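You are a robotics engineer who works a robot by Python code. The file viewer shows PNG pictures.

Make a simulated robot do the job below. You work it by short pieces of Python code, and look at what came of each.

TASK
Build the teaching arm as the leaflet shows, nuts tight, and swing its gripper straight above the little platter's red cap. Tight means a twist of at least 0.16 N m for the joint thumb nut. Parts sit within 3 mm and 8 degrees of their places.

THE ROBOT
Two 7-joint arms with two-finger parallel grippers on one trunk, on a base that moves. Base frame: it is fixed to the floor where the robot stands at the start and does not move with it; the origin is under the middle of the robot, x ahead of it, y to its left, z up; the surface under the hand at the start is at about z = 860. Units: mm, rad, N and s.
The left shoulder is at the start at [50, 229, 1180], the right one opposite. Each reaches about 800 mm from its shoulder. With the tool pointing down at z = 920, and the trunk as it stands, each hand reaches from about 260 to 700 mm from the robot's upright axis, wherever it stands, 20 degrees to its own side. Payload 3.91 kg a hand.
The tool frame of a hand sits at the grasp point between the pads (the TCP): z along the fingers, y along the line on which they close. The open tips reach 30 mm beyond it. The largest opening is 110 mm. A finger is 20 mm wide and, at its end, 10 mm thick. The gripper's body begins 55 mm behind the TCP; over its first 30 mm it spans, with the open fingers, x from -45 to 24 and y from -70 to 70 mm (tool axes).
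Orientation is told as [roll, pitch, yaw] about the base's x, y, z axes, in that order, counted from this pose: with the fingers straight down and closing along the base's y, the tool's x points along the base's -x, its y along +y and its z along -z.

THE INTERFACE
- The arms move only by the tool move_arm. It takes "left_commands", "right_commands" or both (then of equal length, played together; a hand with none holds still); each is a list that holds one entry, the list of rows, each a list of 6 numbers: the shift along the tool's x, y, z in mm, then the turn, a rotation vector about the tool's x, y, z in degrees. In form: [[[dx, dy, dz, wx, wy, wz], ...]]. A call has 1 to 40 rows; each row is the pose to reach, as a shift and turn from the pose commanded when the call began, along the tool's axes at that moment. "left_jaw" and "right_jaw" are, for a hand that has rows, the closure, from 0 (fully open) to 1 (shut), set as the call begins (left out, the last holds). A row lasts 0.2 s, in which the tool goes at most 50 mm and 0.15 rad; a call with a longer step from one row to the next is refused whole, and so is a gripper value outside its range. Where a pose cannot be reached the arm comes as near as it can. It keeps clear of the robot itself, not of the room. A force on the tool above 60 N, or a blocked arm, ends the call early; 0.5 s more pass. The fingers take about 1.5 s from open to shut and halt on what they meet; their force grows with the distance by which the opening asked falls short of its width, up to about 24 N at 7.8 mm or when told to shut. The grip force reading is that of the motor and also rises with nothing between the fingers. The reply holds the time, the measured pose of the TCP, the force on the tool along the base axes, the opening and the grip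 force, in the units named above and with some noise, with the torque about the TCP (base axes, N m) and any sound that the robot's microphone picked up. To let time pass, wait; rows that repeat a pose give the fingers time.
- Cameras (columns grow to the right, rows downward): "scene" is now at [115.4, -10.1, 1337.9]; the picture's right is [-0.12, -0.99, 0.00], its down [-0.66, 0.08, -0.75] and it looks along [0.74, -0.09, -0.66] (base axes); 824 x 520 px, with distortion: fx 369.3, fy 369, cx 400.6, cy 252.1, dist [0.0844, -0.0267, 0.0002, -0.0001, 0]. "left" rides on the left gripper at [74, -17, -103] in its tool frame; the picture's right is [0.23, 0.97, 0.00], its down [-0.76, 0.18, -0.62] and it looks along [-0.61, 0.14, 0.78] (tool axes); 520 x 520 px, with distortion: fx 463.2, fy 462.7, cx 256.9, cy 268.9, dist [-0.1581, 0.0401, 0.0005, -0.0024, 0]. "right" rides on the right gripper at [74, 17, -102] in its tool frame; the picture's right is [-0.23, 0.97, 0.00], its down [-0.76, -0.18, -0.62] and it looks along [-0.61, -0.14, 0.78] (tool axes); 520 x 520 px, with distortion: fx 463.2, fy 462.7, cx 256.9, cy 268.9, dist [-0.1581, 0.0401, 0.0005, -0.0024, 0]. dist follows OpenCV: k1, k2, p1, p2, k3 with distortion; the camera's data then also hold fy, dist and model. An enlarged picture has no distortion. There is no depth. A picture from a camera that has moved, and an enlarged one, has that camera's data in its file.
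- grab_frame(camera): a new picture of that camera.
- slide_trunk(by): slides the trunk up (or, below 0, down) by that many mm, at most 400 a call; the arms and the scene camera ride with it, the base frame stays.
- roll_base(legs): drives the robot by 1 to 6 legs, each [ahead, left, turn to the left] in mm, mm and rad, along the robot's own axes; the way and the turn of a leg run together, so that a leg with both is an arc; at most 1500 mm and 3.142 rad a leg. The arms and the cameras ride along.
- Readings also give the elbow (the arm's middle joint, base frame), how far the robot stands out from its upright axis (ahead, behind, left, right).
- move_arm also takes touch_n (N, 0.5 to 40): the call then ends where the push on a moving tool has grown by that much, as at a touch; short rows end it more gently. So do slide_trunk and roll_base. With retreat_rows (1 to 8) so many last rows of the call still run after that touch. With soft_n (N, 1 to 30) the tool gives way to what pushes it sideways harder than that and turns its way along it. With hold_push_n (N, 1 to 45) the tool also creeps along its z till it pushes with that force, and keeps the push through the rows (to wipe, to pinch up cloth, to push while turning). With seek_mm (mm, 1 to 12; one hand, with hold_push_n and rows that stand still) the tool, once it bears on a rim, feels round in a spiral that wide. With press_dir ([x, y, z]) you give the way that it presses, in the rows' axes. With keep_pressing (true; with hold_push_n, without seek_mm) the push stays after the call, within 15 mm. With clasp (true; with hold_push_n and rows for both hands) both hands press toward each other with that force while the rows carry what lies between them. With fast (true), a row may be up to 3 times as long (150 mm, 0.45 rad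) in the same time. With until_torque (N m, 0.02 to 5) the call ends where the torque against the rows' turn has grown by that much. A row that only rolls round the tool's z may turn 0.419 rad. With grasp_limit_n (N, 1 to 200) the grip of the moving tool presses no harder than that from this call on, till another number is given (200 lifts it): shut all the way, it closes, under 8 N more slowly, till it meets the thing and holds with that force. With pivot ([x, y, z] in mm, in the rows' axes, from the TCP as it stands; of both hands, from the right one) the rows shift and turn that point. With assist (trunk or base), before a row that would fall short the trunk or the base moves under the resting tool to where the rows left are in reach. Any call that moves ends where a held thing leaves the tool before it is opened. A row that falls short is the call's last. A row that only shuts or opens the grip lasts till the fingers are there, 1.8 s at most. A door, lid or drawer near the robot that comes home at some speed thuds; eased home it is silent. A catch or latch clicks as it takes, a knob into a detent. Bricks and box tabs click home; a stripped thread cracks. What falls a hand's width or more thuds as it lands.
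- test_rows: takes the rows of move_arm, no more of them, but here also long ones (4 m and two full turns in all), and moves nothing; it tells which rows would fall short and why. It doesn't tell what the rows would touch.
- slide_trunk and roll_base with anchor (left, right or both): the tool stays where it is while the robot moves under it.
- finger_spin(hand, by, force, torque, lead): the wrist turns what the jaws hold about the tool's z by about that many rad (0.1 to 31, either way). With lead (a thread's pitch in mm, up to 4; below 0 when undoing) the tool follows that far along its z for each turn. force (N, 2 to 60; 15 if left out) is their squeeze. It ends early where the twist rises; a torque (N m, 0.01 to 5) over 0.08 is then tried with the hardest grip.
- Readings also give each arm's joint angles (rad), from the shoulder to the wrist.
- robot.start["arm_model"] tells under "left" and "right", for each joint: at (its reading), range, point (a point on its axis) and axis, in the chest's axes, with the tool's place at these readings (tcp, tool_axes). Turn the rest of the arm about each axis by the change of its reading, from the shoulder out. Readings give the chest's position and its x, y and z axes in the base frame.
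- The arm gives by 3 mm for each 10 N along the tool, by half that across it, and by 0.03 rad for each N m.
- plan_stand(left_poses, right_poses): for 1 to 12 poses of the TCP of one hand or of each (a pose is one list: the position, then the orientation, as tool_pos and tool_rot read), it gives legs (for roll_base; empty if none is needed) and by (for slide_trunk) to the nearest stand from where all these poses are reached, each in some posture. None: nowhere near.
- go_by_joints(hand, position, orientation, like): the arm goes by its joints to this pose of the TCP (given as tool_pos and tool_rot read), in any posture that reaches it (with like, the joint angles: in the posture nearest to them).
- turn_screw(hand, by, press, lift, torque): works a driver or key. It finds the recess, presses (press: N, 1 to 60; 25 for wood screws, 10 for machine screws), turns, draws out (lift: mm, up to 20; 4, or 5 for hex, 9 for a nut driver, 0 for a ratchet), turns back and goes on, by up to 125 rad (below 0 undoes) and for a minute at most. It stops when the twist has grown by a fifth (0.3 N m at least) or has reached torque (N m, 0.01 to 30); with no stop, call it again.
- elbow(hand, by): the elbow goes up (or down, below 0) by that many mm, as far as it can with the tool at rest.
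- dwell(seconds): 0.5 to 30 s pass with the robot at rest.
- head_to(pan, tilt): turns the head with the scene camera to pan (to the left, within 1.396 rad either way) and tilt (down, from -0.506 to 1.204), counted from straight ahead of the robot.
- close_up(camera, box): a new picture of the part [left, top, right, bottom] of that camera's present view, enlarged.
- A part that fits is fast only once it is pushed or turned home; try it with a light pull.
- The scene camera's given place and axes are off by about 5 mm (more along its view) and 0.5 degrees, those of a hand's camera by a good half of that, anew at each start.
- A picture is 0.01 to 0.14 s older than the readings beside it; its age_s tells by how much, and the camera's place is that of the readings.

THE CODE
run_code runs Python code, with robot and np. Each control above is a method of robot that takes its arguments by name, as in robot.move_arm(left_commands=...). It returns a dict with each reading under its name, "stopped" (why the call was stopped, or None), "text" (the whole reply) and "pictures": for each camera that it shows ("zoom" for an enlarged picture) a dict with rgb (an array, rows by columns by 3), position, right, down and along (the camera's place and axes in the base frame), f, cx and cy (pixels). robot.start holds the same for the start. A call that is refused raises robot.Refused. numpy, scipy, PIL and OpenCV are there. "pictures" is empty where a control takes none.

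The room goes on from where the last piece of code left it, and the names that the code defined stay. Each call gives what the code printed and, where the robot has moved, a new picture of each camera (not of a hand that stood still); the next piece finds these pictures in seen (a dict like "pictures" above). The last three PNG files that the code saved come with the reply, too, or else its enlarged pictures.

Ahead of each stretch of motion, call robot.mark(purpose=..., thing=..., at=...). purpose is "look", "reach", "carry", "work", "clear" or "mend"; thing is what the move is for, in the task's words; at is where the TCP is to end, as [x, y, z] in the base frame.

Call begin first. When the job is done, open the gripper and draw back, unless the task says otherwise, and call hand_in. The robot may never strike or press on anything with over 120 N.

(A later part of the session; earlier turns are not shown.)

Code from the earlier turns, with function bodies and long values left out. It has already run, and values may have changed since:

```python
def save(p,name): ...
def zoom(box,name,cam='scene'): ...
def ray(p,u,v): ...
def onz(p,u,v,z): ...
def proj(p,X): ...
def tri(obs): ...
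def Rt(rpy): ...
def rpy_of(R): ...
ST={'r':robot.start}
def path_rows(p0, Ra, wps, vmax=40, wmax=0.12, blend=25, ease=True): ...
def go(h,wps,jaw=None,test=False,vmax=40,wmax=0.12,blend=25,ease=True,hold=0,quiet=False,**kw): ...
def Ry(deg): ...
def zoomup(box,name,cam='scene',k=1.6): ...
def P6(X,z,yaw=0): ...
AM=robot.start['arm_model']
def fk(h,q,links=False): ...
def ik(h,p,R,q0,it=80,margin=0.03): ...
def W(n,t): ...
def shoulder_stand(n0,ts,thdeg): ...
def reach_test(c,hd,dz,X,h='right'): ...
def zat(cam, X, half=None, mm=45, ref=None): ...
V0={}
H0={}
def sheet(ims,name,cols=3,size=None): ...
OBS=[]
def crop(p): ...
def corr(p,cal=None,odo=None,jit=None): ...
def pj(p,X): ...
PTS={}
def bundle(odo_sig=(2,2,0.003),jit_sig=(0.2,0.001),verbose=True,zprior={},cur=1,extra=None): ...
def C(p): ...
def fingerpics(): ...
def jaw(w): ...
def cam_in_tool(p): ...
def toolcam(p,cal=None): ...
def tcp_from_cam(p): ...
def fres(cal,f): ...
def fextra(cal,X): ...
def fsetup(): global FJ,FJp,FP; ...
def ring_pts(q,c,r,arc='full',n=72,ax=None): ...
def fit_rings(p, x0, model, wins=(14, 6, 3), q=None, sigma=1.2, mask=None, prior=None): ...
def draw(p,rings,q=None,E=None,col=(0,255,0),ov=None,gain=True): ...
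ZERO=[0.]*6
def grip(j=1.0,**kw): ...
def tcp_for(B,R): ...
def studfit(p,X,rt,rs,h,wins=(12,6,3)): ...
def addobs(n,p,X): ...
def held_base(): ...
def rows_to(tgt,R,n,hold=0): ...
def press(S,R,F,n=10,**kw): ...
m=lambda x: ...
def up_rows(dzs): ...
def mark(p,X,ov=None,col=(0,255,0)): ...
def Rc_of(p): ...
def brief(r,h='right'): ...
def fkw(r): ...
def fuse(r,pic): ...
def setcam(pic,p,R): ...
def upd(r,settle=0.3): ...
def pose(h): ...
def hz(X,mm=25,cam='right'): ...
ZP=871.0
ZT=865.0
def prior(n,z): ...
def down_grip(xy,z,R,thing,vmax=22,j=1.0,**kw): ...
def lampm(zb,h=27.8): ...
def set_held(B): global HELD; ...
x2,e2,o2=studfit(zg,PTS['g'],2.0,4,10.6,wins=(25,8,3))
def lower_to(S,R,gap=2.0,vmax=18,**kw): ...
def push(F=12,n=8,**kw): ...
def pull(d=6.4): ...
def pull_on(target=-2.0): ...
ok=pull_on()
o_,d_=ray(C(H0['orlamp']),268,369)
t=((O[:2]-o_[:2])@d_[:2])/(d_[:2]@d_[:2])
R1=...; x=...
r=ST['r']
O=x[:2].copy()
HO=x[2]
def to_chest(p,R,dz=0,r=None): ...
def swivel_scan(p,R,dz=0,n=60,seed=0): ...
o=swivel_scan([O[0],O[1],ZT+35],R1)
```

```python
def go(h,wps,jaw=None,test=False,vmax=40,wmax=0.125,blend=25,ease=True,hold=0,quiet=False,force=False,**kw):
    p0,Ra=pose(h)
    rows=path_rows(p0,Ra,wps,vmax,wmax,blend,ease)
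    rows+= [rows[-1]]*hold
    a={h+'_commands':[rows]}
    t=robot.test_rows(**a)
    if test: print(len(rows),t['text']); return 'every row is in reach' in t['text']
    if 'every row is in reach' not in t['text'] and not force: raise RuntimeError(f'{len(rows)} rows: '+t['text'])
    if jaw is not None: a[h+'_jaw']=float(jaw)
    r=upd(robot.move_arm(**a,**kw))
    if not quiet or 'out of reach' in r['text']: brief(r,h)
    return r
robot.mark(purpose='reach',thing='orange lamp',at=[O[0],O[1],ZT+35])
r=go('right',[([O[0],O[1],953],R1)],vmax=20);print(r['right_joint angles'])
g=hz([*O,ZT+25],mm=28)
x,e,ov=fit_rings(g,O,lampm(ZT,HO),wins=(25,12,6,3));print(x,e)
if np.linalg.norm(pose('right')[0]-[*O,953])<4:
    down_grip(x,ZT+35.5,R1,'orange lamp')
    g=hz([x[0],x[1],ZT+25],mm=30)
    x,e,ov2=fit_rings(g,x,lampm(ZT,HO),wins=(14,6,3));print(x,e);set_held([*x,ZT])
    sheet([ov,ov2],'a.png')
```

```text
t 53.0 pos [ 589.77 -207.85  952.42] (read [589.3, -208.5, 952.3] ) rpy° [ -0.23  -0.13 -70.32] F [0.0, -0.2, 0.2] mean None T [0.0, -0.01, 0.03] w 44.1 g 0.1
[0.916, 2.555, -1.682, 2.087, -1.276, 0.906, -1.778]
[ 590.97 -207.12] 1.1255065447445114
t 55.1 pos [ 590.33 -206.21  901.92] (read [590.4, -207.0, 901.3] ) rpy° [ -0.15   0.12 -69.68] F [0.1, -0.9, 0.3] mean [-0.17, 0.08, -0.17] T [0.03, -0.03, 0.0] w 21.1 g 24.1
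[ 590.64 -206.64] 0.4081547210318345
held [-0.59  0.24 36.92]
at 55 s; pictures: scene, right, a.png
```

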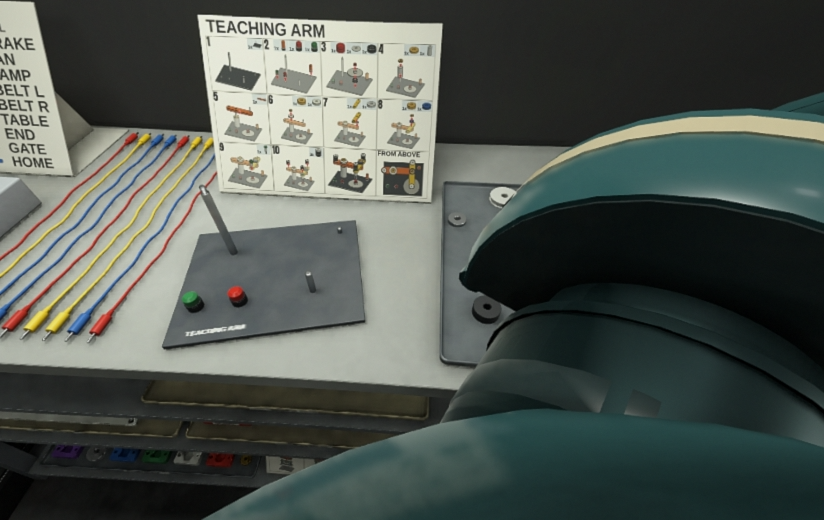

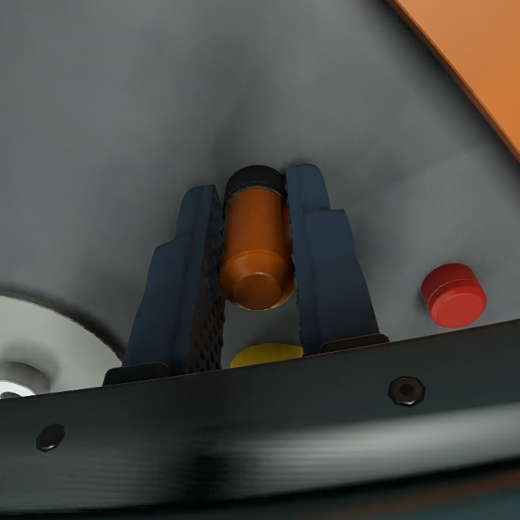

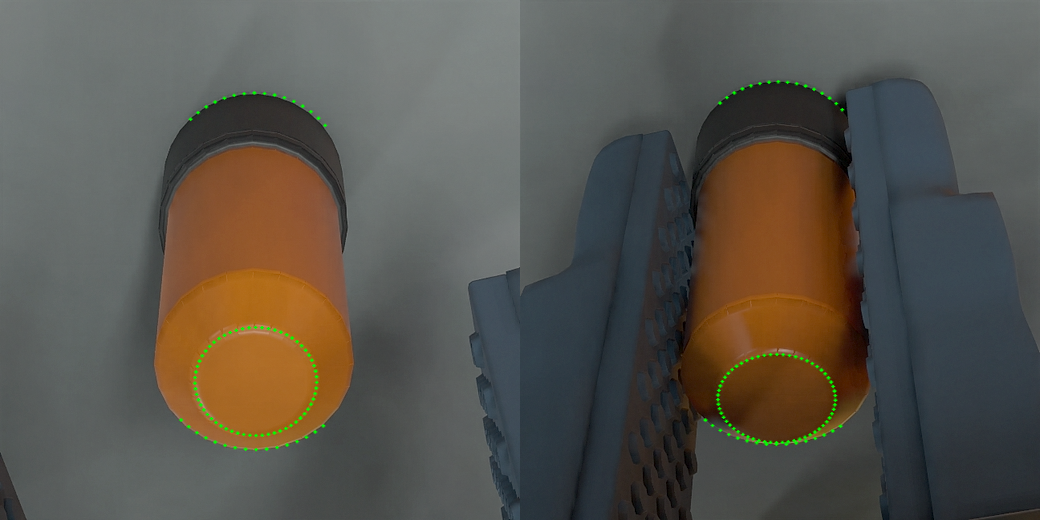

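```python
capz=hz(onz(C(ST['pic']),455,300,875),mm=22)
S=PTS['o'];R1=Ry(-20)
robot.mark(purpose='carry',thing='orange lamp',at=tcp_for([S[0],S[1],ZP],R1).tolist())
r=upd(robot.slide_trunk(by=75));brief(r);print(r['chest position'],r['trunk travel left (down, up)'])
p0,Ra=pose('right');hov=tcp_for(S+[0,0,35],R1)
r=go('right',[([hov[0]-22,hov[1]-50,972],Ry(-25)),(hov,R1)],blend=40,vmax=42,hold=1)
zg=hz(S,mm=20);x2,e2,o2=studfit(zg,S,2.0,4,10.6,wins=(25,8,3));print('o',x2,e2,S)
sheet([o2,capz['rgb']],'a.png')
```

```text
t 56.6 pos [ 590.98 -206.98  974.58] (read [592.1, -207.5, 974.5] ) rpy° [ -0.05   0.18 -69.71] F [-0.8, -0.3, -0.1] mean None T [0.01, -0.01, 0.01] w 21.1 g 24.5
[179.5, 188.2, 1250.3] [-470.0, 33.0]
t 59.9 pos [774.88 225.75 953.86] (read [774.6, 224.8, 953.6] ) rpy° [ -0.18  -0.26 -20.13] F [0.1, -0.8, -0.7] mean None T [0.01, -0.02, 0.02] w 21.1 g 23.9
o [775.46 227.  ] 1.2418396864168022 [776.17 226.25 881.74]
at 60 s; pictures: scene, right, left, a.png
```

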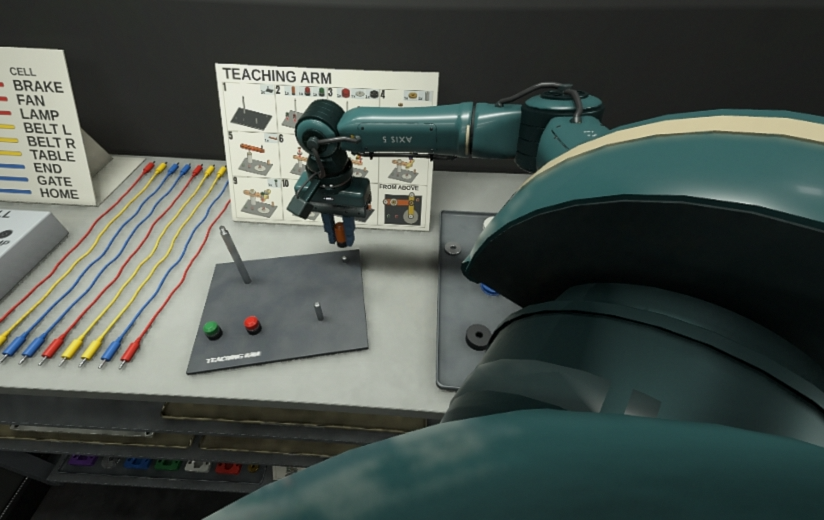

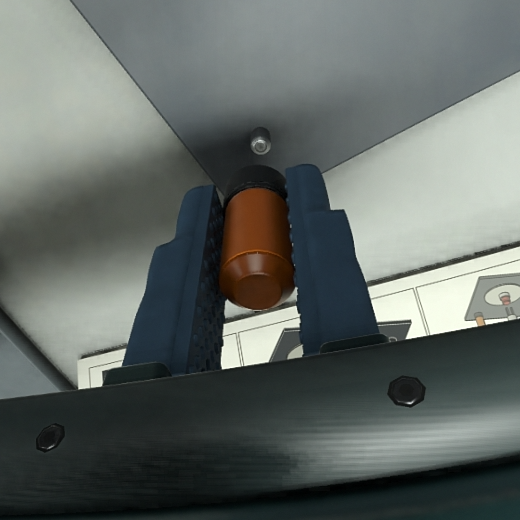

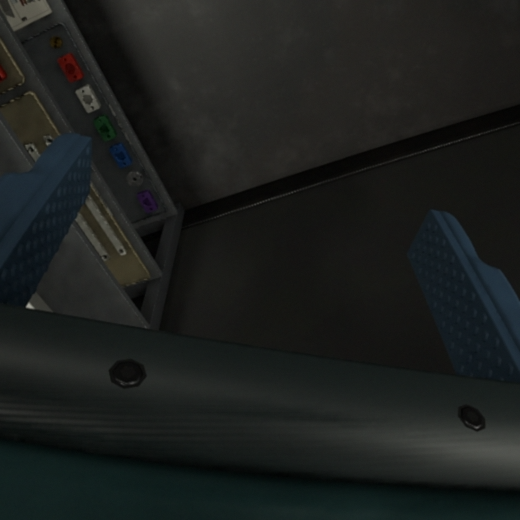

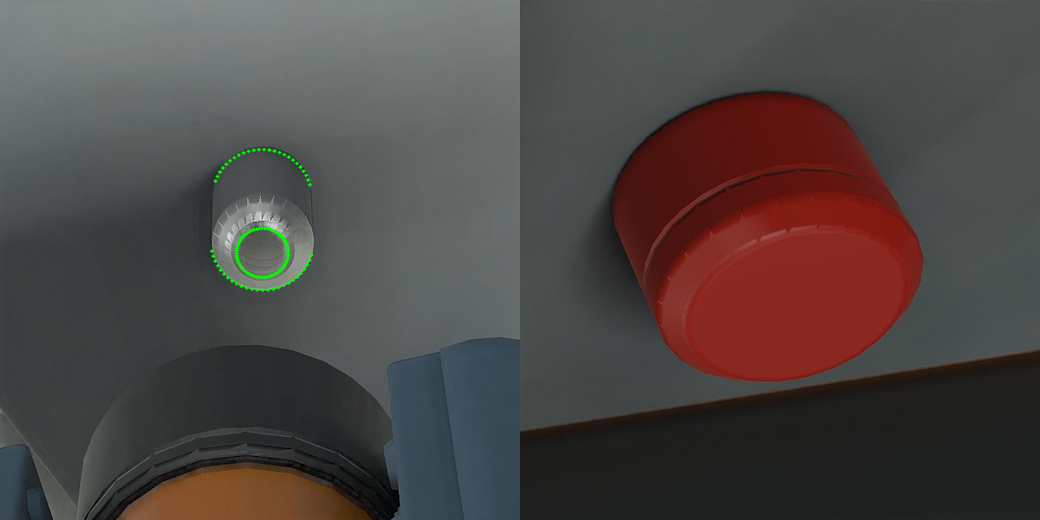

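```python
OBS.append(('cap',capz,797-520,303))
lower_to([*x2,S[2]],R1)
robot.mark(purpose='work',thing='orange lamp',at=tcp_for([*x2,ZP],R1).tolist())
r=push(12,9)
ok=False
if 'snap' in r['text']:
    r=pull(6.8);ok=pull_on()
if ok:
    robot.mark(purpose='clear',thing='orange lamp',at=[775,227,975])
    r=grip(jaw(50))
    B=PTS['bearing'];print(B)
    p0,Ra=pose('right');R1=Ry(-30)
    robot.mark(purpose='reach',thing='black bearing',at=[B[0],B[1],ZT+34])
    r=go('right',[(p0+[0,0,68],Ra),([B[0]+40,B[1]+35,965],Ry(-28)),([B[0],B[1],940],R1)],blend=25,vmax=42,hold=1,jaw=jaw(60));print(r['right_joint angles'])
    g=hz(B-[0,0,6],mm=30)
    def ringm(zb,h,ro,ri,far=(110,250),near=(-70,70),ch=0.7):
        return lambda x:[([x[0],x[1],zb+h-ch],ro,far),([x[0],x[1],zb+h],ri,'full'),([x[0],x[1],zb+ch],ro,near)]
    x,e,ov=fit_rings(g,[B[0],B[1],16,20,6.2],lambda x:ringm(ZT,x[2],x[3],x[4])(x),wins=(16,8,3));print(x,e)
    sheet([ov],'a.png')
```

```text
t 61.1 pos [777.12 227.94 920.98] (read [776.5, 228.7, 921.3] ) rpy° [  0.33  -0.06 -19.65] F [0.4, -0.2, 0.3] mean None T [0.0, 0.0, -0.01] w 21.1 g 24.1
t 63.0 pos [775.49 226.67 907.53] (read [775.2, 226.4, 907.6] ) rpy° [  0.3   -0.05 -19.71] F [-4.3, -2.5, 12.4] mean [-2.86, -0.69, 5.57] T [-0.11, 0.14, 0.05] w 21.1 g 24.1
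  > heard: snap
part base [776.22 226.87 870.61]
t 64.1 pos [775.77 226.01 907.84] (read [775.4, 226.4, 907.6] ) rpy° [  0.25   0.09 -19.57] F [-4.3, 1.0, -1.0] mean [-4.4, 0.18, -1.71] T [0.02, 0.06, 0.02] w 21.1 g 24.2
t 65.3 pos [775.77 225.93 907.91] (read [775.4, 226.3, 907.7] ) rpy° [  0.27   0.07 -19.57] F [-0.3, -0.5, -0.2] mean [-0.11, -0.07, -0.19] T [0.02, 0.03, -0.03] w 50.1 g 0.1
[572.56  25.6  880.76]
t 68.0 pos [572.36  28.2  940.91] (read [572.4, 28.4, 940.3] ) rpy° [  0.12  -0.12 -30.  ] F [-0.4, 0.2, -0.5] mean None T [-0.01, -0.01, 0.0] w 59.8 g 0.1
[0.702, 1.908, -1.464, 2.48, -2.033, 0.93, -1.134]
[572.58  24.94  13.65  20.41   5.36] 0.40004509624010987
at 68 s; pictures: scene, right, a.png
```

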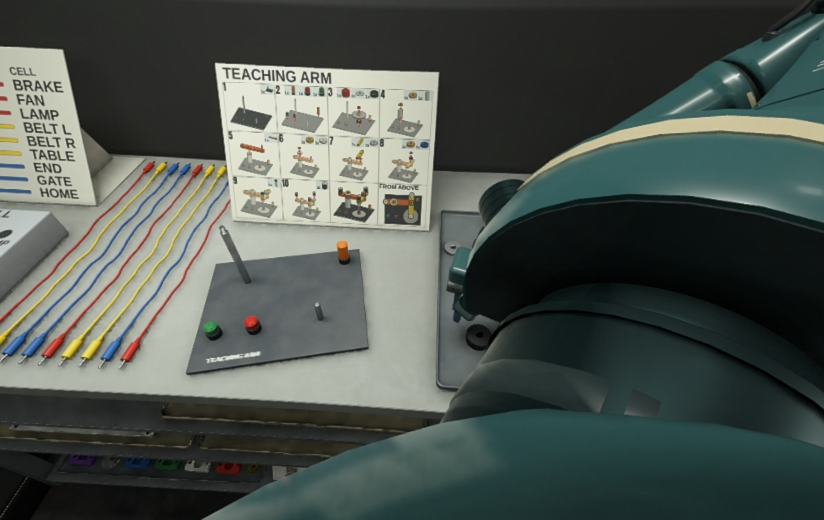

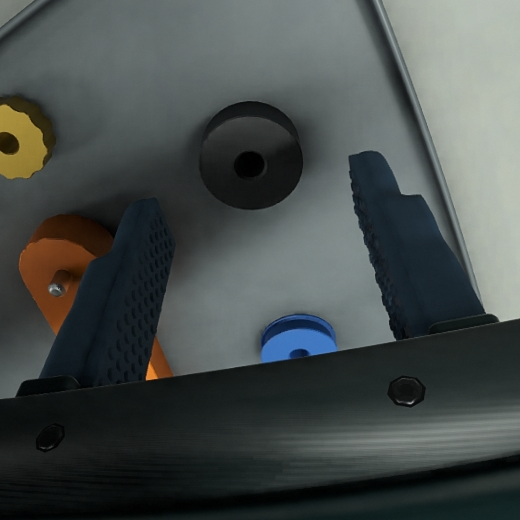

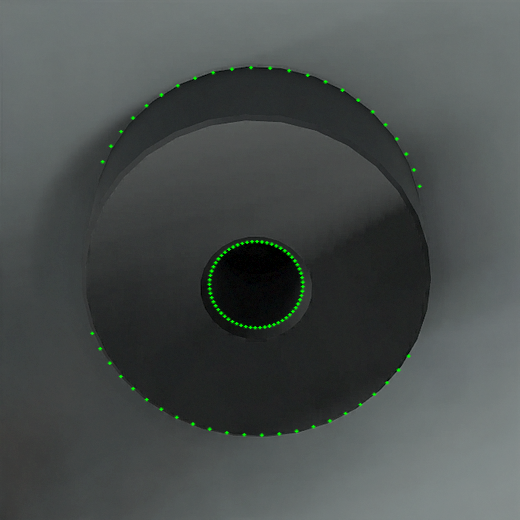

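```python
def ringm(zb,h,ro,ri,far=(110,250),near=(-70,70),ch=0.7,dzi=0):
    return lambda x:[([x[0],x[1],zb+h-ch],ro,far),([x[0],x[1],zb+h-dzi],ri,'full'),([x[0],x[1],zb+ch],ro,near)]
x,e,ov=fit_rings(g,[B[0],B[1],15.5,20],lambda x:ringm(ZT,x[2],x[3],5.3,dzi=1.0)(x),wins=(10,6,3));print(x,e)
HB,RB=x[2],x[3]
bm=lambda zb:ringm(zb,HB,RB,5.3,dzi=1.0,far=(135,225),near=(-45,45))
down_grip(x,ZT+34,R1,'black bearing')
g=hz([x[0],x[1],ZT+8],mm=32)
x,e,ov=fit_rings(g,x[:2],bm(ZT),wins=(14,6,3));print(x,e);set_held([*x,ZT])
S=PTS['pin'];print(S);R1=Ry(-10);p0,Ra=pose('right')
hov=tcp_for(S+[0,0,22],R1)
robot.mark(purpose='carry',thing='black bearing',at=tcp_for([S[0],S[1],ZP],R1).tolist())
r=go('right',[(p0+[0,0,60],Ra),([hov[0]-10,hov[1]-40,hov[2]+12],Ry(-12)),(hov,R1)],blend=35,vmax=42,hold=1)
print(held_base())
g=hz(held_base()+[0,0,-10],mm=40);sv=hz(S+[0,0,5],mm=45,cam='scene')
sheet([ov,draw(g,bm(held_base()[2])(held_base())+[(PTS['pinb'],5,'full')]),mark(sv,[S,held_base()])[:,152:672]],'a.png')
```

```text
[572.13  25.44  15.95  19.81] 0.054033797405623495
t 70.2 pos [572.88  25.6  898.66] (read [572.8, 24.8, 899.1] ) rpy° [ -0.27  -0.14 -30.34] F [0.4, 0.3, 0.6] mean [0.06, -0.06, 0.01] T [0.02, 0.04, 0.0] w 39.1 g 23.6
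[571.9   26.23] 0.314244193250793
held [ 1.25  0.21 33.65]
[652.24 274.25 912.41]
t 72.6 pos [654.17 274.09 968.83] (read [654.4, 273.9, 969.3] ) rpy° [  0.16   0.37 -10.15] F [-0.3, 0.8, -0.7] mean None T [0.0, 0.0, 0.0] w 39.1 g 24.0
[652.78 274.65 935.18]
at 73 s; pictures: scene, right, a.png
```

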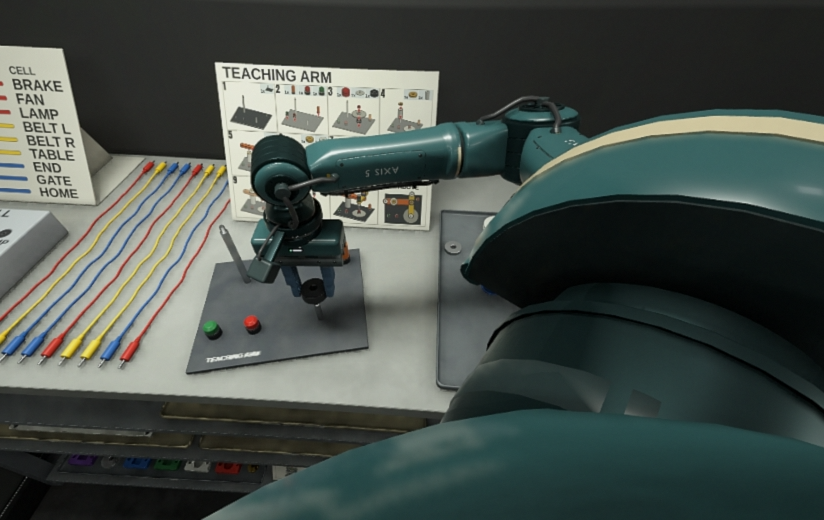

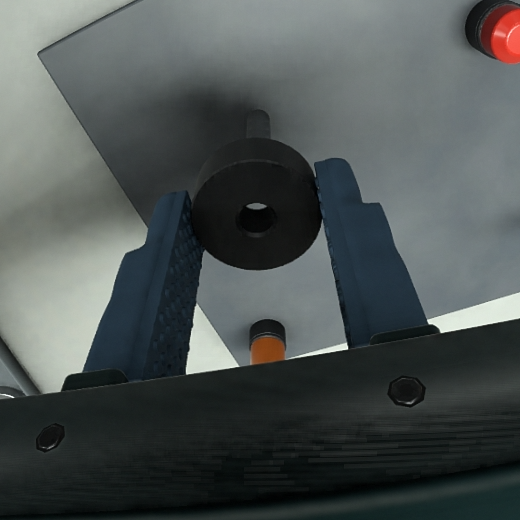

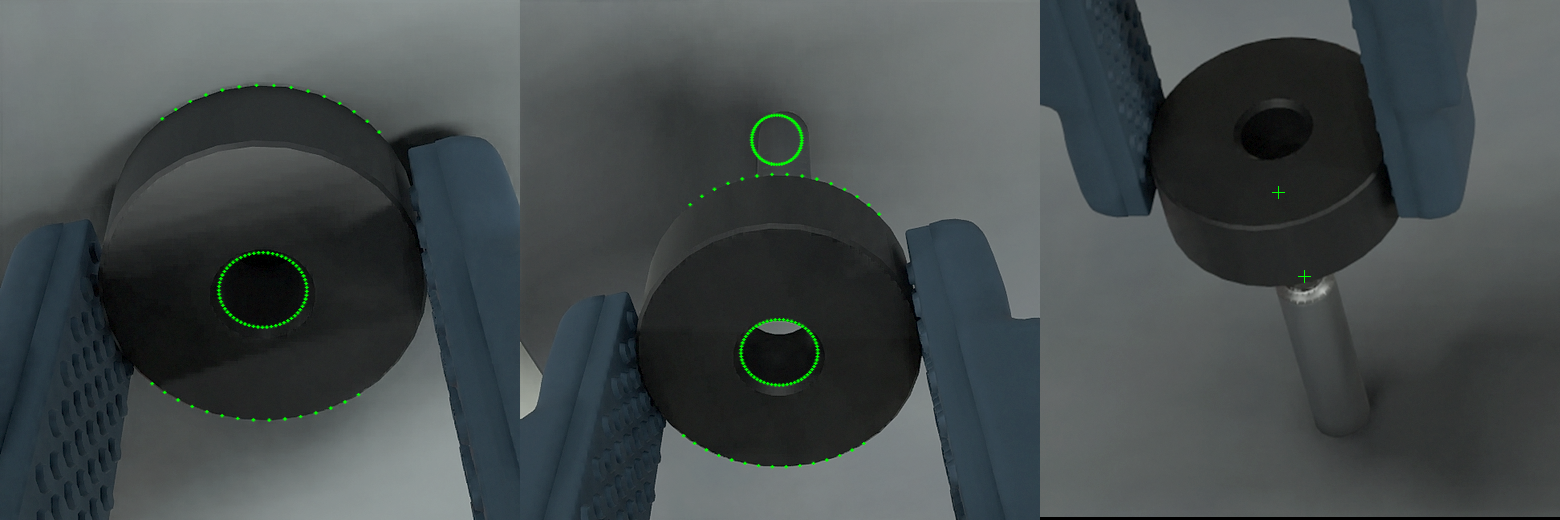

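```python
zb_=hz(PTS['pinb'],mm=18)
x2,e2,o2=fit_rings(zb_,[651.7,275.7],lambda x:[([x[0],x[1],ZP],5.0,(-100,100)),([x[0],x[1],ZP+12],5.0,(-100,-80)),([x[0],x[1],ZP+12],5.0,(80,100))],wins=(12,6,3));print(x2,e2)
assert np.linalg.norm(x2-[651.7,275.7])<1.2
lower_to([*x2,S[2]],R1,vmax=14)
robot.mark(purpose='work',thing='black bearing',at=tcp_for([*x2,ZP],R1).tolist())
r=push(10,14)
sv=hz([652,274,890],mm=45,cam='scene')
sheet([o2,mark(sv,[S,[652.2,274.3,ZP+16]])[:,152:672]],'a.png')
```

```text
[652.09 275.92] 0.44761173525123726
t 73.7 pos [651.73 274.57 947.47] (read [651.9, 274.9, 947.9] ) rpy° [  0.11  -0.09 -10.18] F [0.2, 0.3, -0.1] mean None T [0.01, 0.0, 0.0] w 39.1 g 23.7
t 76.7 pos [652.36 274.26 905.03] (read [652.4, 273.6, 905.3] ) rpy° [-0.1  -0.28 -9.81] F [0.8, -2.6, 12.7] mean [1.03, -0.11, 1.25] T [-0.12, 0.08, 0.02] w 39.1 g 24.3
part base [651.32 274.6  871.37]
at 77 s; pictures: scene, right, a.png
```

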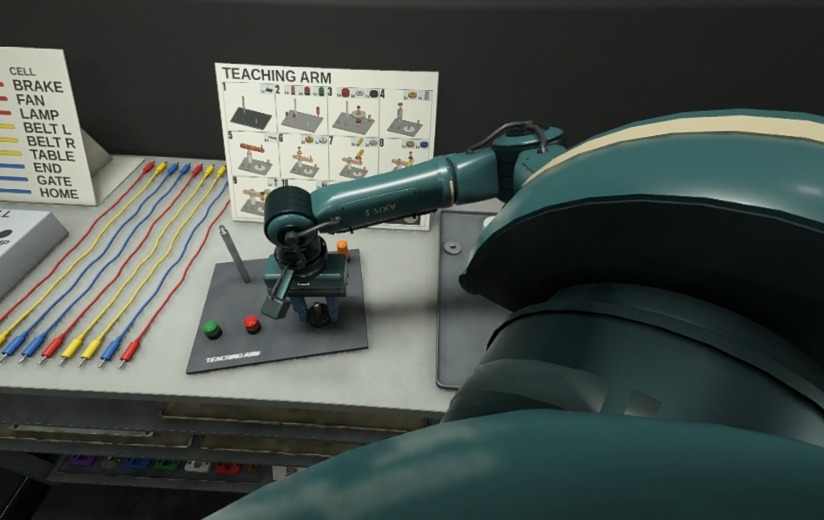

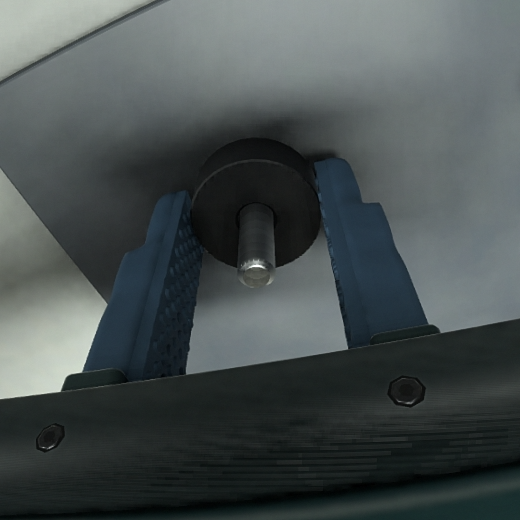

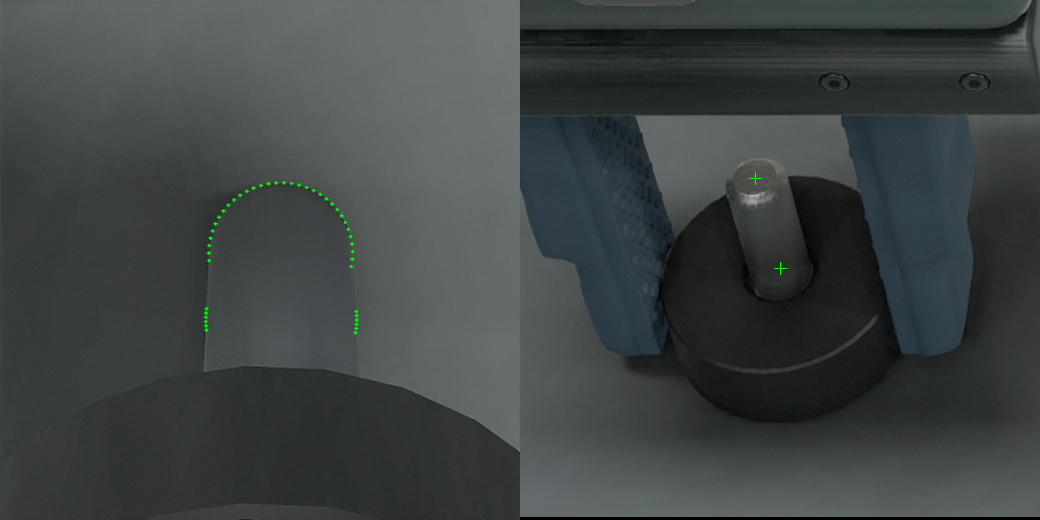

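```python
def unload(k=2.0,leave=1.5):
    f=ST['r']['right_force'][2];d=max(0,(f-leave)/k)
    r=upd(robot.move_arm(right_commands=[up_rows([d*0.7,d])]),0);brief(r);return r
robot.mark(purpose='clear',thing='black bearing',at=[652,274,970])
unload();r=grip(jaw(52))
B=PTS['platter'];print(B)
p0,Ra=pose('right');R1=Ry(-95)
wps=[(p0+[0,0,62],Ra),([650,-60,975],Ry(-50)),([B[0]+45,B[1]+20,970],Ry(-90)),([B[0],B[1],942],R1)]
if go('right',wps,blend=50,vmax=44,hold=1,test=True):
    robot.mark(purpose='reach',thing='platter',at=[B[0],B[1],905])
    r=go('right',wps,blend=50,vmax=44,hold=1,jaw=jaw(44));print(r['right_joint angles'])
    g=hz(B-[0,0,3],mm=24);gw=hz(B-[0,0,10],mm=68)
    sheet([g['rgb'],gw['rgb']],'a.png')
```

```text
t 77.3 pos [652.27 274.29 905.14] (read [652.3, 273.6, 905.4] ) rpy° [-0.16 -0.38 -9.76] F [2.6, -0.7, -0.7] mean None T [0.01, 0.0, -0.01] w 39.1 g 23.8
t 78.0 pos [651.81 274.8  904.98] (read [652.3, 274.7, 905.3] ) rpy° [-0.13 -0.42 -9.75] F [0.1, 0.0, 0.6] mean [1.03, 0.23, -0.74] T [0.02, 0.04, -0.04] w 51.9 g 0.0
[ 491.02 -315.64  881.59]
20 every row is in reach
t 82.4 pos [ 488.91 -315.27  940.74] (read [488.8, -315.4, 940.7] ) rpy° [ -0.14   0.09 -94.9 ] F [-0.3, -0.1, -0.5] mean None T [-0.02, 0.0, -0.02] w 44.0 g 0.1
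[0.871, 2.468, -2.239, 1.826, -0.881, 0.475, -2.039]
at 82 s; pictures: scene, right, a.png
```

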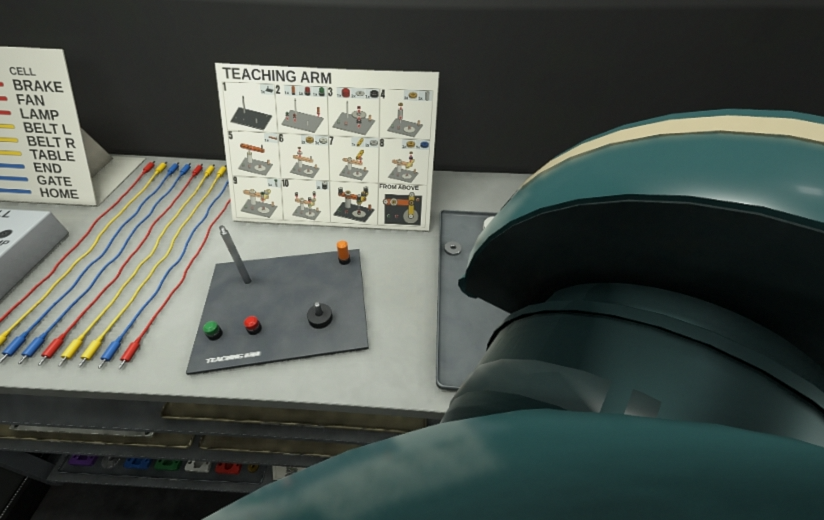

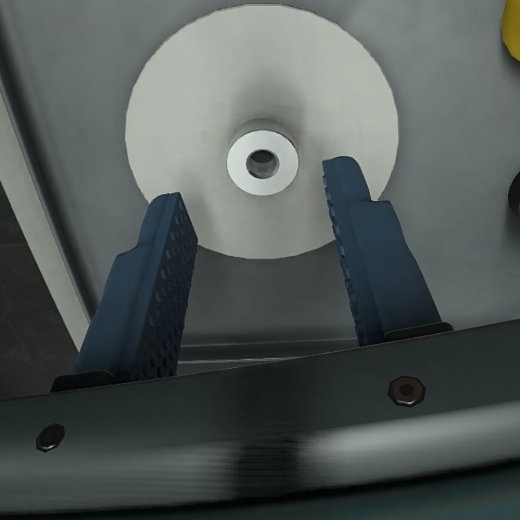

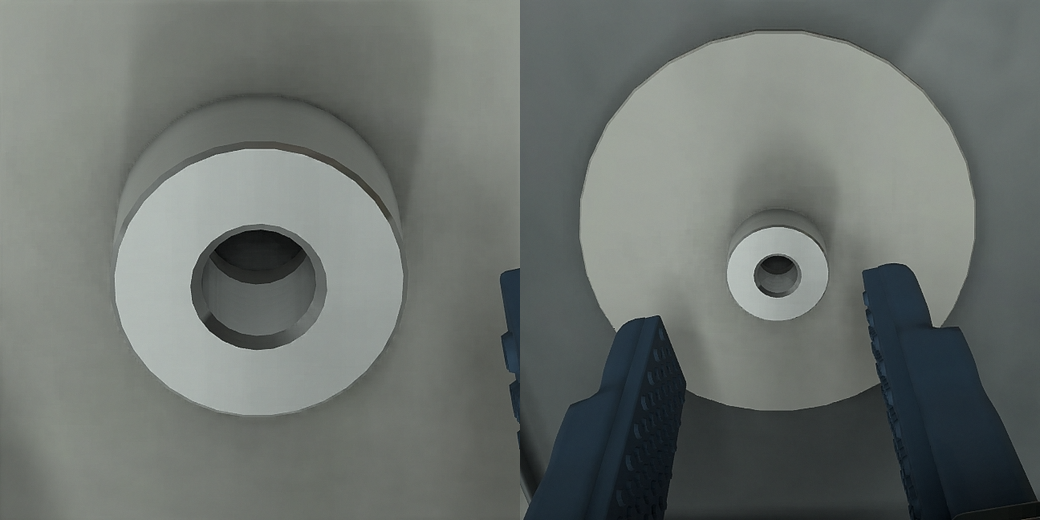

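```python
X,res=tri([(C(g),259,287),(C(H0['platter']),251,329),(C(V0['platter']),242+152,288)]);print(X,res)
zt=X[2]
m=lambda x:[([x[0],x[1],zt],x[2],'full'),([x[0],x[1],zt],x[3],'full'),([x[0],x[1],x[4]],x[3]+0.6,(-70,70))]
x,e,ov=fit_rings(g,[X[0],X[1],6.2,13,zt-10],m,wins=(20,8,3));print(x,e)
xc=x.copy()
m=lambda y:[([xc[0],xc[1],y[0]],y[1],'full')]
y,e,ov2=fit_rings(gw,[xc[4],55],m,wins=(20,8,3));print(y,e)
sheet([ov,ov2],'a.png')
```

```text
[ 490.77 -315.64  881.78] [0.56, 0.68, 0.41]
[ 490.73 -316.32    6.26   13.26  871.39] 0.18757035208991163
[869.25  53.95] 0.4772054362396103
at 82 s; pictures: a.png
```

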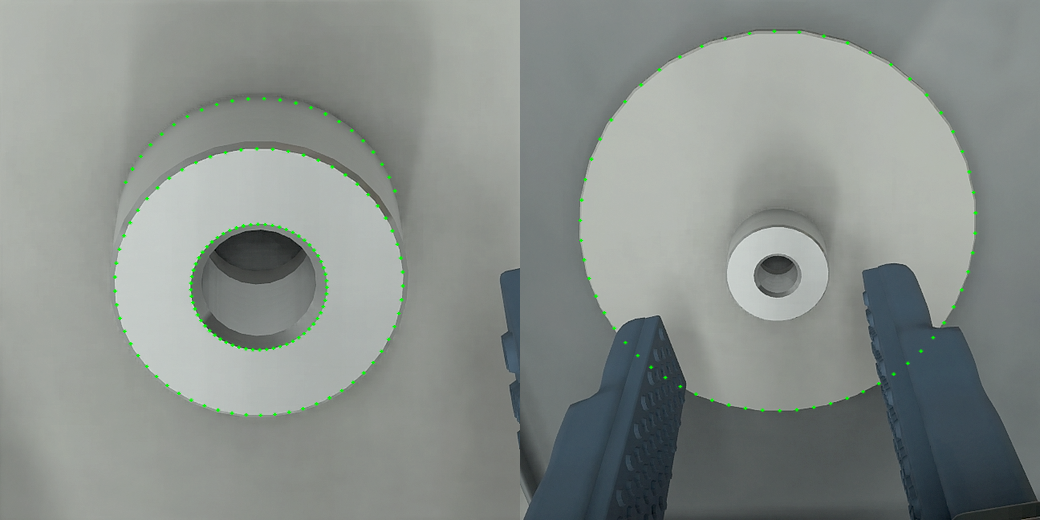

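```python
HP=zt-ZT
pm=lambda zb:(lambda x:[([x[0],x[1],zb+HP],6.26,'full'),([x[0],x[1],zb+HP],13.26,(-50,50)),([x[0],x[1],zb+HP],13.26,(130,230))])
down_grip(xc,902.8,R1,'platter',vmax=18)
g=hz([xc[0],xc[1],ZT+12],mm=26)
x,e,ov=fit_rings(g,xc[:2],pm(ZT),wins=(14,6,3));print(x,e);set_held([*x,ZT])
S=PTS['pin'];R1=Ry(-15);p0,Ra=pose('right')
hov=tcp_for(S+[0,0,20],R1)
robot.mark(purpose='carry',thing='platter',at=tcp_for([S[0],S[1],ZP+16],R1).tolist())
wps=[(p0+[0,0,45],Ra),(p0+[45,15,80],Ry(-90)),([640,-70,985],Ry(-55)),([hov[0],hov[1]-40,985],Ry(-18)),(hov,R1)]
r=go('right',wps,blend=40,vmax=42,hold=1)
print(held_base())
g=hz(held_base()+[0,0,12],mm=26);sv=hz(S+[0,0,5],mm=65,cam='scene')
x,e,ov2=fit_rings(g,held_base()[:2],pm(held_base()[2]),wins=(14,6,3));print(x,e)
sheet([ov,ov2,mark(sv,[S,held_base()+[0,0,HP]])[:,152:672]],'a.png')
```

```text
t 84.5 pos [ 492.09 -316.33  904.74] (read [491.8, -317.1, 904.7] ) rpy° [ -0.07   0.05 -95.19] F [-0.1, 0.4, 0.2] mean [-0.2, -0.1, -0.2] T [-0.03, -0.06, -0.01] w 27.4 g 23.7
[ 492.23 -316.78] 0.10667352864795139
held [-0.47  0.22 39.74]
t 88.9 pos [651.35 274.15 971.19] (read [651.4, 274.3, 971.2] ) rpy° [ -0.17   0.12 -14.85] F [-1.1, 0.7, -1.1] mean None T [-0.01, 0.01, 0.01] w 27.3 g 24.0
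[651.75 274.16 931.44]
[651.94 274.13] 0.3809198921283053
at 89 s; pictures: scene, right, a.png
```

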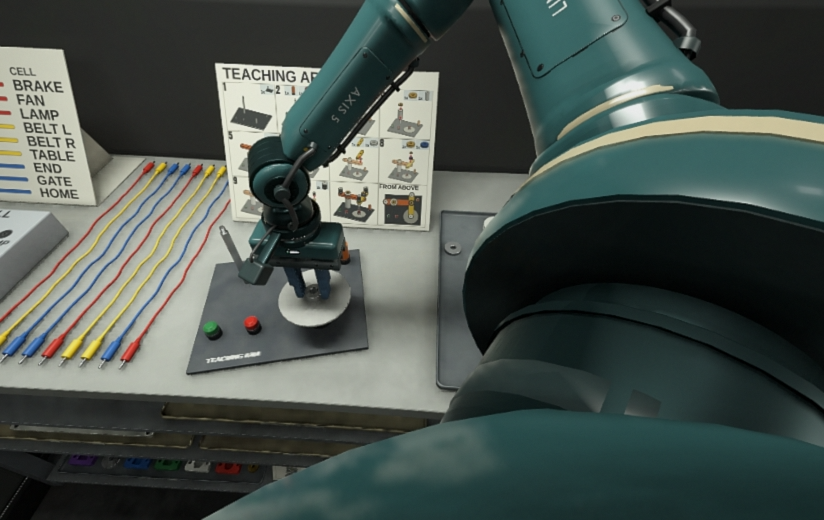

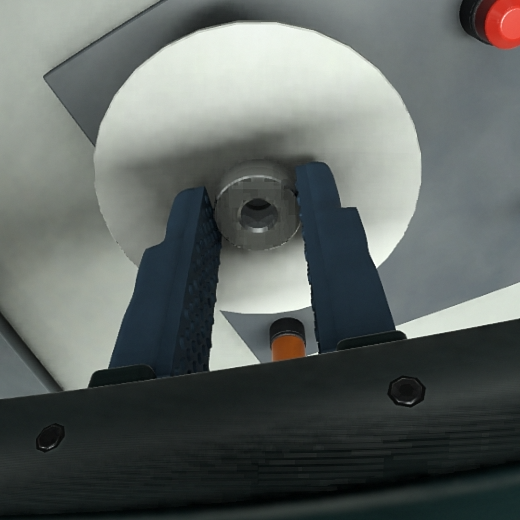

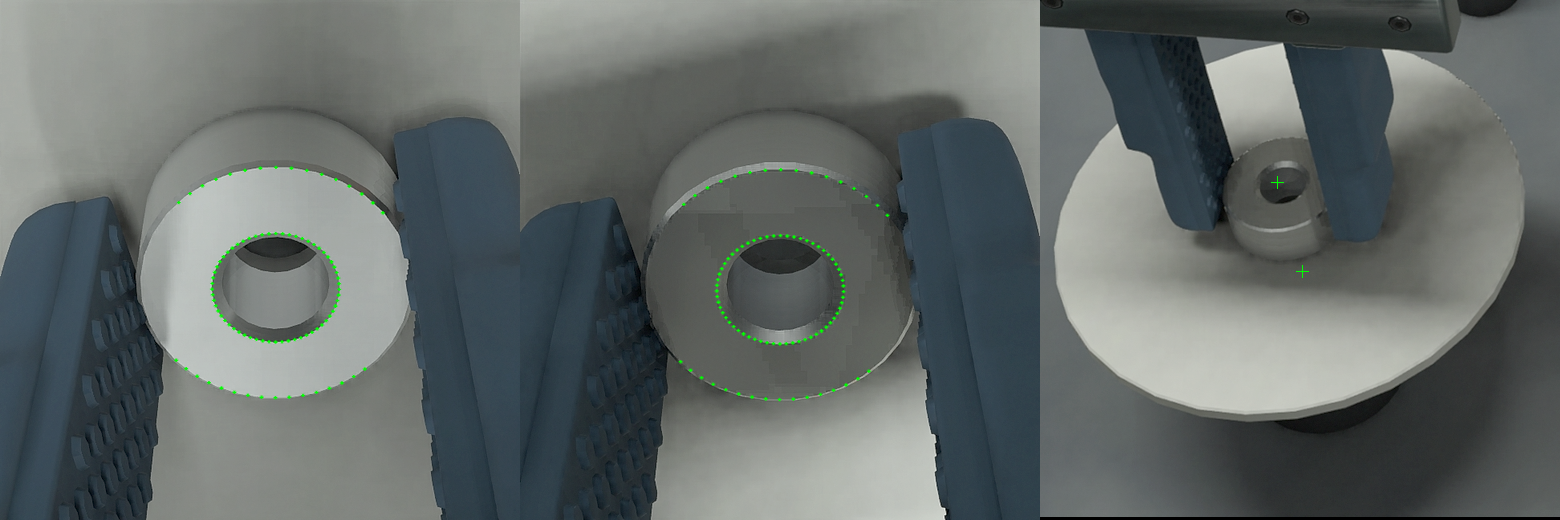

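```python
set_held([*x,held_base()[2]])
zl=hz([*PTS['r'][:2],ZP+14],mm=20);zo=hz([*PTS['o'][:2],ZP+6],mm=20)
xa,e,oa=fit_rings(zl,PTS['r'][:2],lambda x:[([x[0],x[1],ZP+27.8],5.9,'full'),([x[0],x[1],ZP+23.9],9.9,(130,230)),([x[0],x[1],ZP+0.8],10.9,(-50,50))],wins=(20,8,3));print(xa-PTS['r'][:2],e)
xb,e,ob=fit_rings(zo,PTS['o'][:2],lambda x:[([x[0],x[1],ZP+0.8],10.9,(-88,88))],wins=(20,8,3));print(xb-PTS['o'][:2],e)
sheet([oa,ob],'a.png')
```

```text
held [-0.66  0.24 39.74]
[0.81 0.64] 1.1248689771675642
[-1.63  1.86] 0.3563587315631823
at 89 s; pictures: a.png
```

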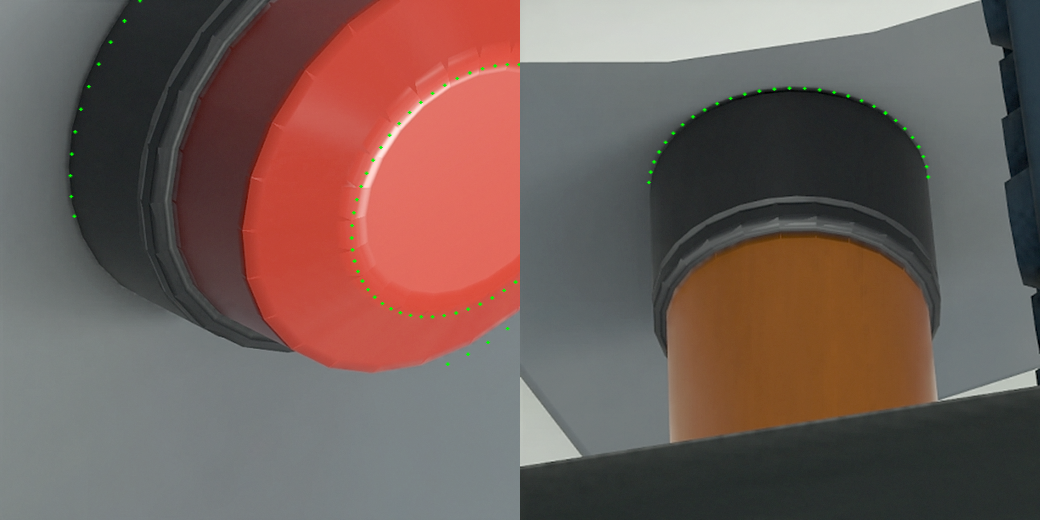

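```python
x2=np.array([651.8,275.3])
lower_to([*x2,S[2]],R1,gap=3,vmax=14)
robot.mark(purpose='work',thing='platter',at=tcp_for([*x2,ZP+16],R1).tolist())
r=push(10,10)
g=hz(held_base()+[0,0,16],mm=26)
sheet([g['rgb']],'a.png')
```

```text
t 89.9 pos [651.97 274.93 955.12] (read [652.6, 274.6, 954.1] ) rpy° [ -0.17   0.04 -14.96] F [0.4, -0.2, -1.3] mean None T [-0.02, 0.0, 0.02] w 27.3 g 23.7
t 92.1 pos [652.11 274.43 925.91] (read [651.5, 275.2, 925.1] ) rpy° [ -0.17  -0.1  -14.87] F [-0.1, -1.6, 10.3] mean [0.18, -0.06, 0.25] T [-0.08, -0.05, 0.02] w 27.3 g 23.7
part base [652.84 274.37 886.17]
at 92 s; pictures: scene, right, a.png
```

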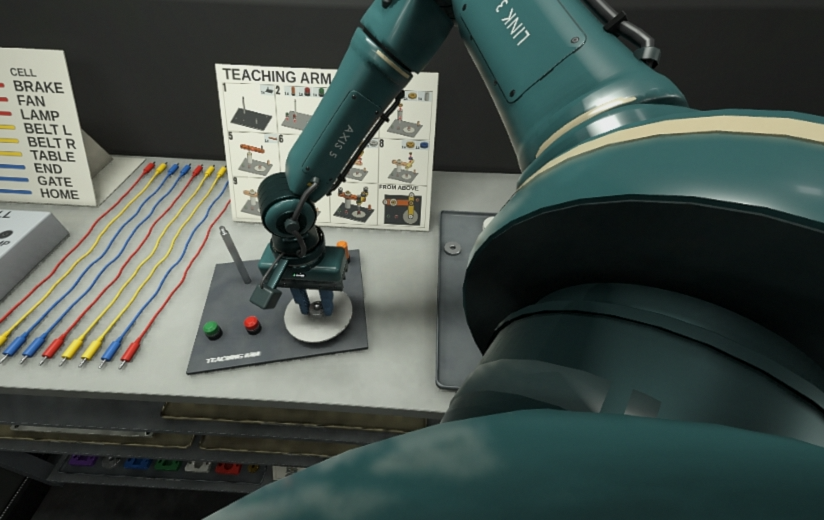

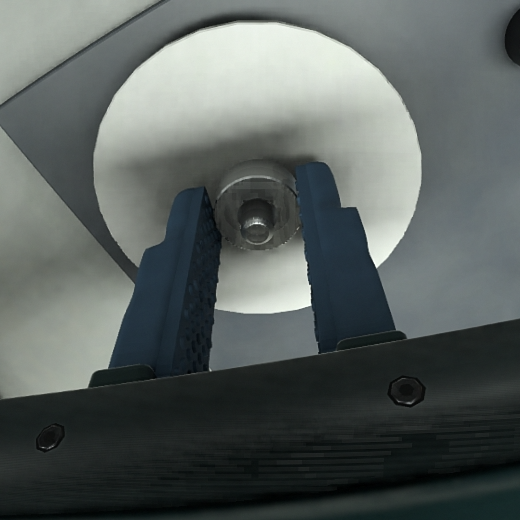

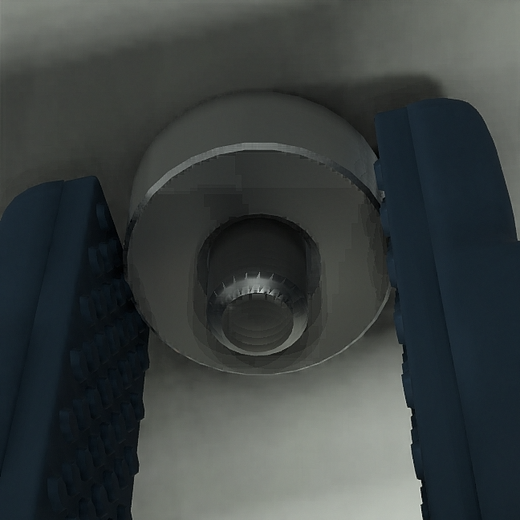

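```python
B,res=tri([(C(H0['cap']),258,290),(C(capz),277,303)]);print(B,res)
robot.mark(purpose='clear',thing='platter',at=[652,274,980])
unload();r=grip(jaw(42))
p0,Ra=pose('right');R1=Ry(-70)
wps=[(p0+[0,0,50],Ra),([655,0,985],Ry(-45)),([B[0]-3,B[1]+30,982],Ry(-68)),([B[0],B[1],942],R1)]
if go('right',wps,blend=35,vmax=44,hold=1,test=True):
    robot.mark(purpose='reach',thing='red cap',at=[B[0],B[1],900])
    r=go('right',wps,blend=35,vmax=44,hold=1);print(r['right_joint angles'])
    g=hz(B-[0,0,8],mm=20)
    m=lambda x:[([x[0],x[1],ZT+x[2]],x[3],'full'),([x[0],x[1],ZT+x[2]-2.2],x[4],(130,230)),([x[0],x[1],ZT+0.8],x[4],(-70,70))]
    x,e,ov=fit_rings(g,[B[0],B[1],B[2]-ZT,7.5,10],m,wins=(20,10,4));print(x,e)
    sheet([ov],'a.png')
```

```text
[ 669.75 -236.46  880.76] [0.23, 0.23]
t 92.6 pos [652.17 274.08 925.83] (read [651.6, 274.8, 925.0] ) rpy° [  0.26  -0.21 -15.18] F [-0.3, 1.1, 0.6] mean None T [-0.05, 0.06, 0.01] w 27.3 g 24.1
t 93.2 pos [652.19 274.04 925.81] (read [651.6, 274.8, 925.0] ) rpy° [  0.18  -0.22 -15.16] F [1.0, -0.1, 0.4] mean [-0.18, 0.11, 0.1] T [-0.01, 0.01, 0.01] w 42.0 g 0.1
17 every row is in reach
t 96.8 pos [ 669.15 -236.35  944.17] (read [669.6, -236.6, 943.6] ) rpy° [ -0.13   0.21 -69.86] F [0.7, 0.3, -0.2] mean None T [0.0, 0.02, 0.03] w 42.0 g 0.1
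[0.553, 2.129, -1.696, 1.7, -0.89, 0.59, -2.028]
[ 671.67 -237.25   15.74    8.63   11.  ] 0.35193117256869344
at 97 s; pictures: scene, right, a.png
```

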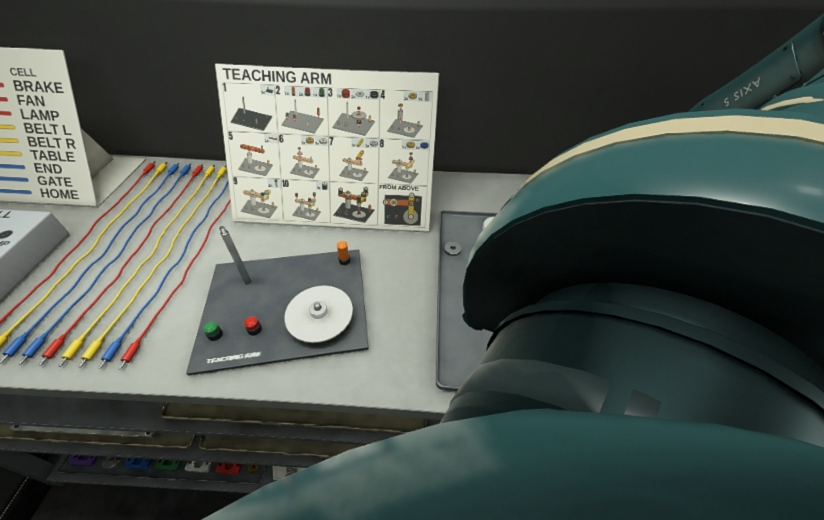

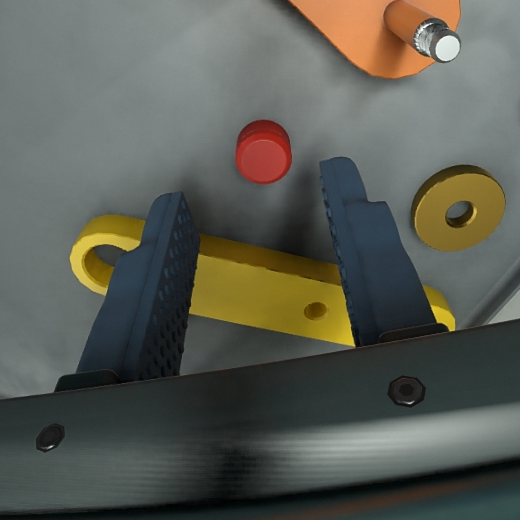

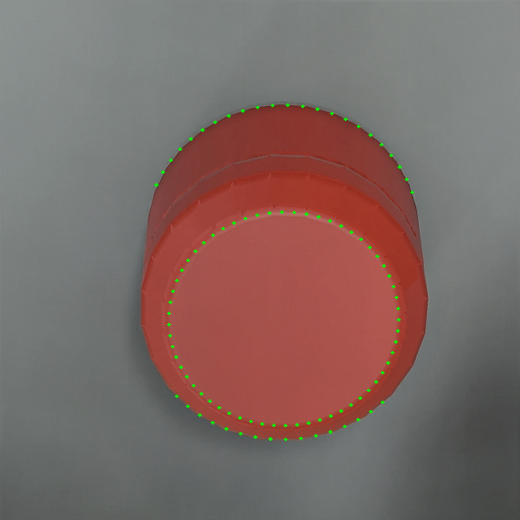

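```python
N1={k:hz(onz(C(ST['pic']),u,v,z),mm=mm) for k,(u,v,z,mm) in dict(oarmB=(430,35,915,22),brass=(459,210,872,25),yarmH=(316,311,881,20)).items()}
xc=x.copy()
cm=lambda zb:(lambda x:[([x[0],x[1],zb+xc[2]],xc[3],'full'),([x[0],x[1],zb+xc[2]-2.2],xc[4],(140,220)),([x[0],x[1],zb+0.8],xc[4],(-45,45))])
down_grip(xc,ZT+34.5,R1,'red cap',vmax=20)
g=hz([xc[0],xc[1],ZT+8],mm=22)
x,e,ov=fit_rings(g,xc[:2],cm(ZT),wins=(20,8,3));print(x,e);set_held([*x,ZT])
S=PTS['pin'];R1=Ry(-15);p0,Ra=pose('right')
hov=tcp_for(S+[0,0,35],R1)
robot.mark(purpose='carry',thing='red cap',at=tcp_for([S[0],S[1],ZP+32],R1).tolist())
wps=[(p0+[0,0,75],Ra),([645,-60,990],Ry(-52)),([hov[0],hov[1]-45,992],Ry(-18)),(hov,R1)]
r=go('right',wps,blend=35,vmax=42,hold=1)
zg=hz(S,mm=20)
x2,e2,o2=fit_rings(zg,S[:2],lambda x:[([x[0],x[1],S[2]],3.0,'full'),([x[0],x[1],S[2]-2],5,(100,260)),([x[0],x[1],ZP+32.4],6.26,(-80,80))],wins=(25,8,3));print('pin',x2,e2)
sheet([ov,o2]+[v['rgb'] for v in N1.values()],'a.png')
```

```text
t 98.9 pos [ 670.84 -236.82  898.47] (read [671.0, -237.2, 898.2] ) rpy° [ -0.06  -0.18 -70.09] F [-0.3, 0.3, 0.3] mean [-0.22, -0.01, -0.06] T [0.0, -0.01, 0.03] w 21.0 g 23.8
[ 671.22 -237.58] 0.46676115236922944
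held [-0.74  0.14 33.47]
t 102.9 pos [652.82 276.1  980.48] (read [652.1, 276.3, 980.4] ) rpy° [ -0.13  -0.17 -14.94] F [-0.2, -0.3, -0.1] mean None T [0.0, -0.03, 0.0] w 20.9 g 23.8
pin [652.13 275.25] 1.3881290556967665
at 103 s; pictures: scene, right, a.png
```

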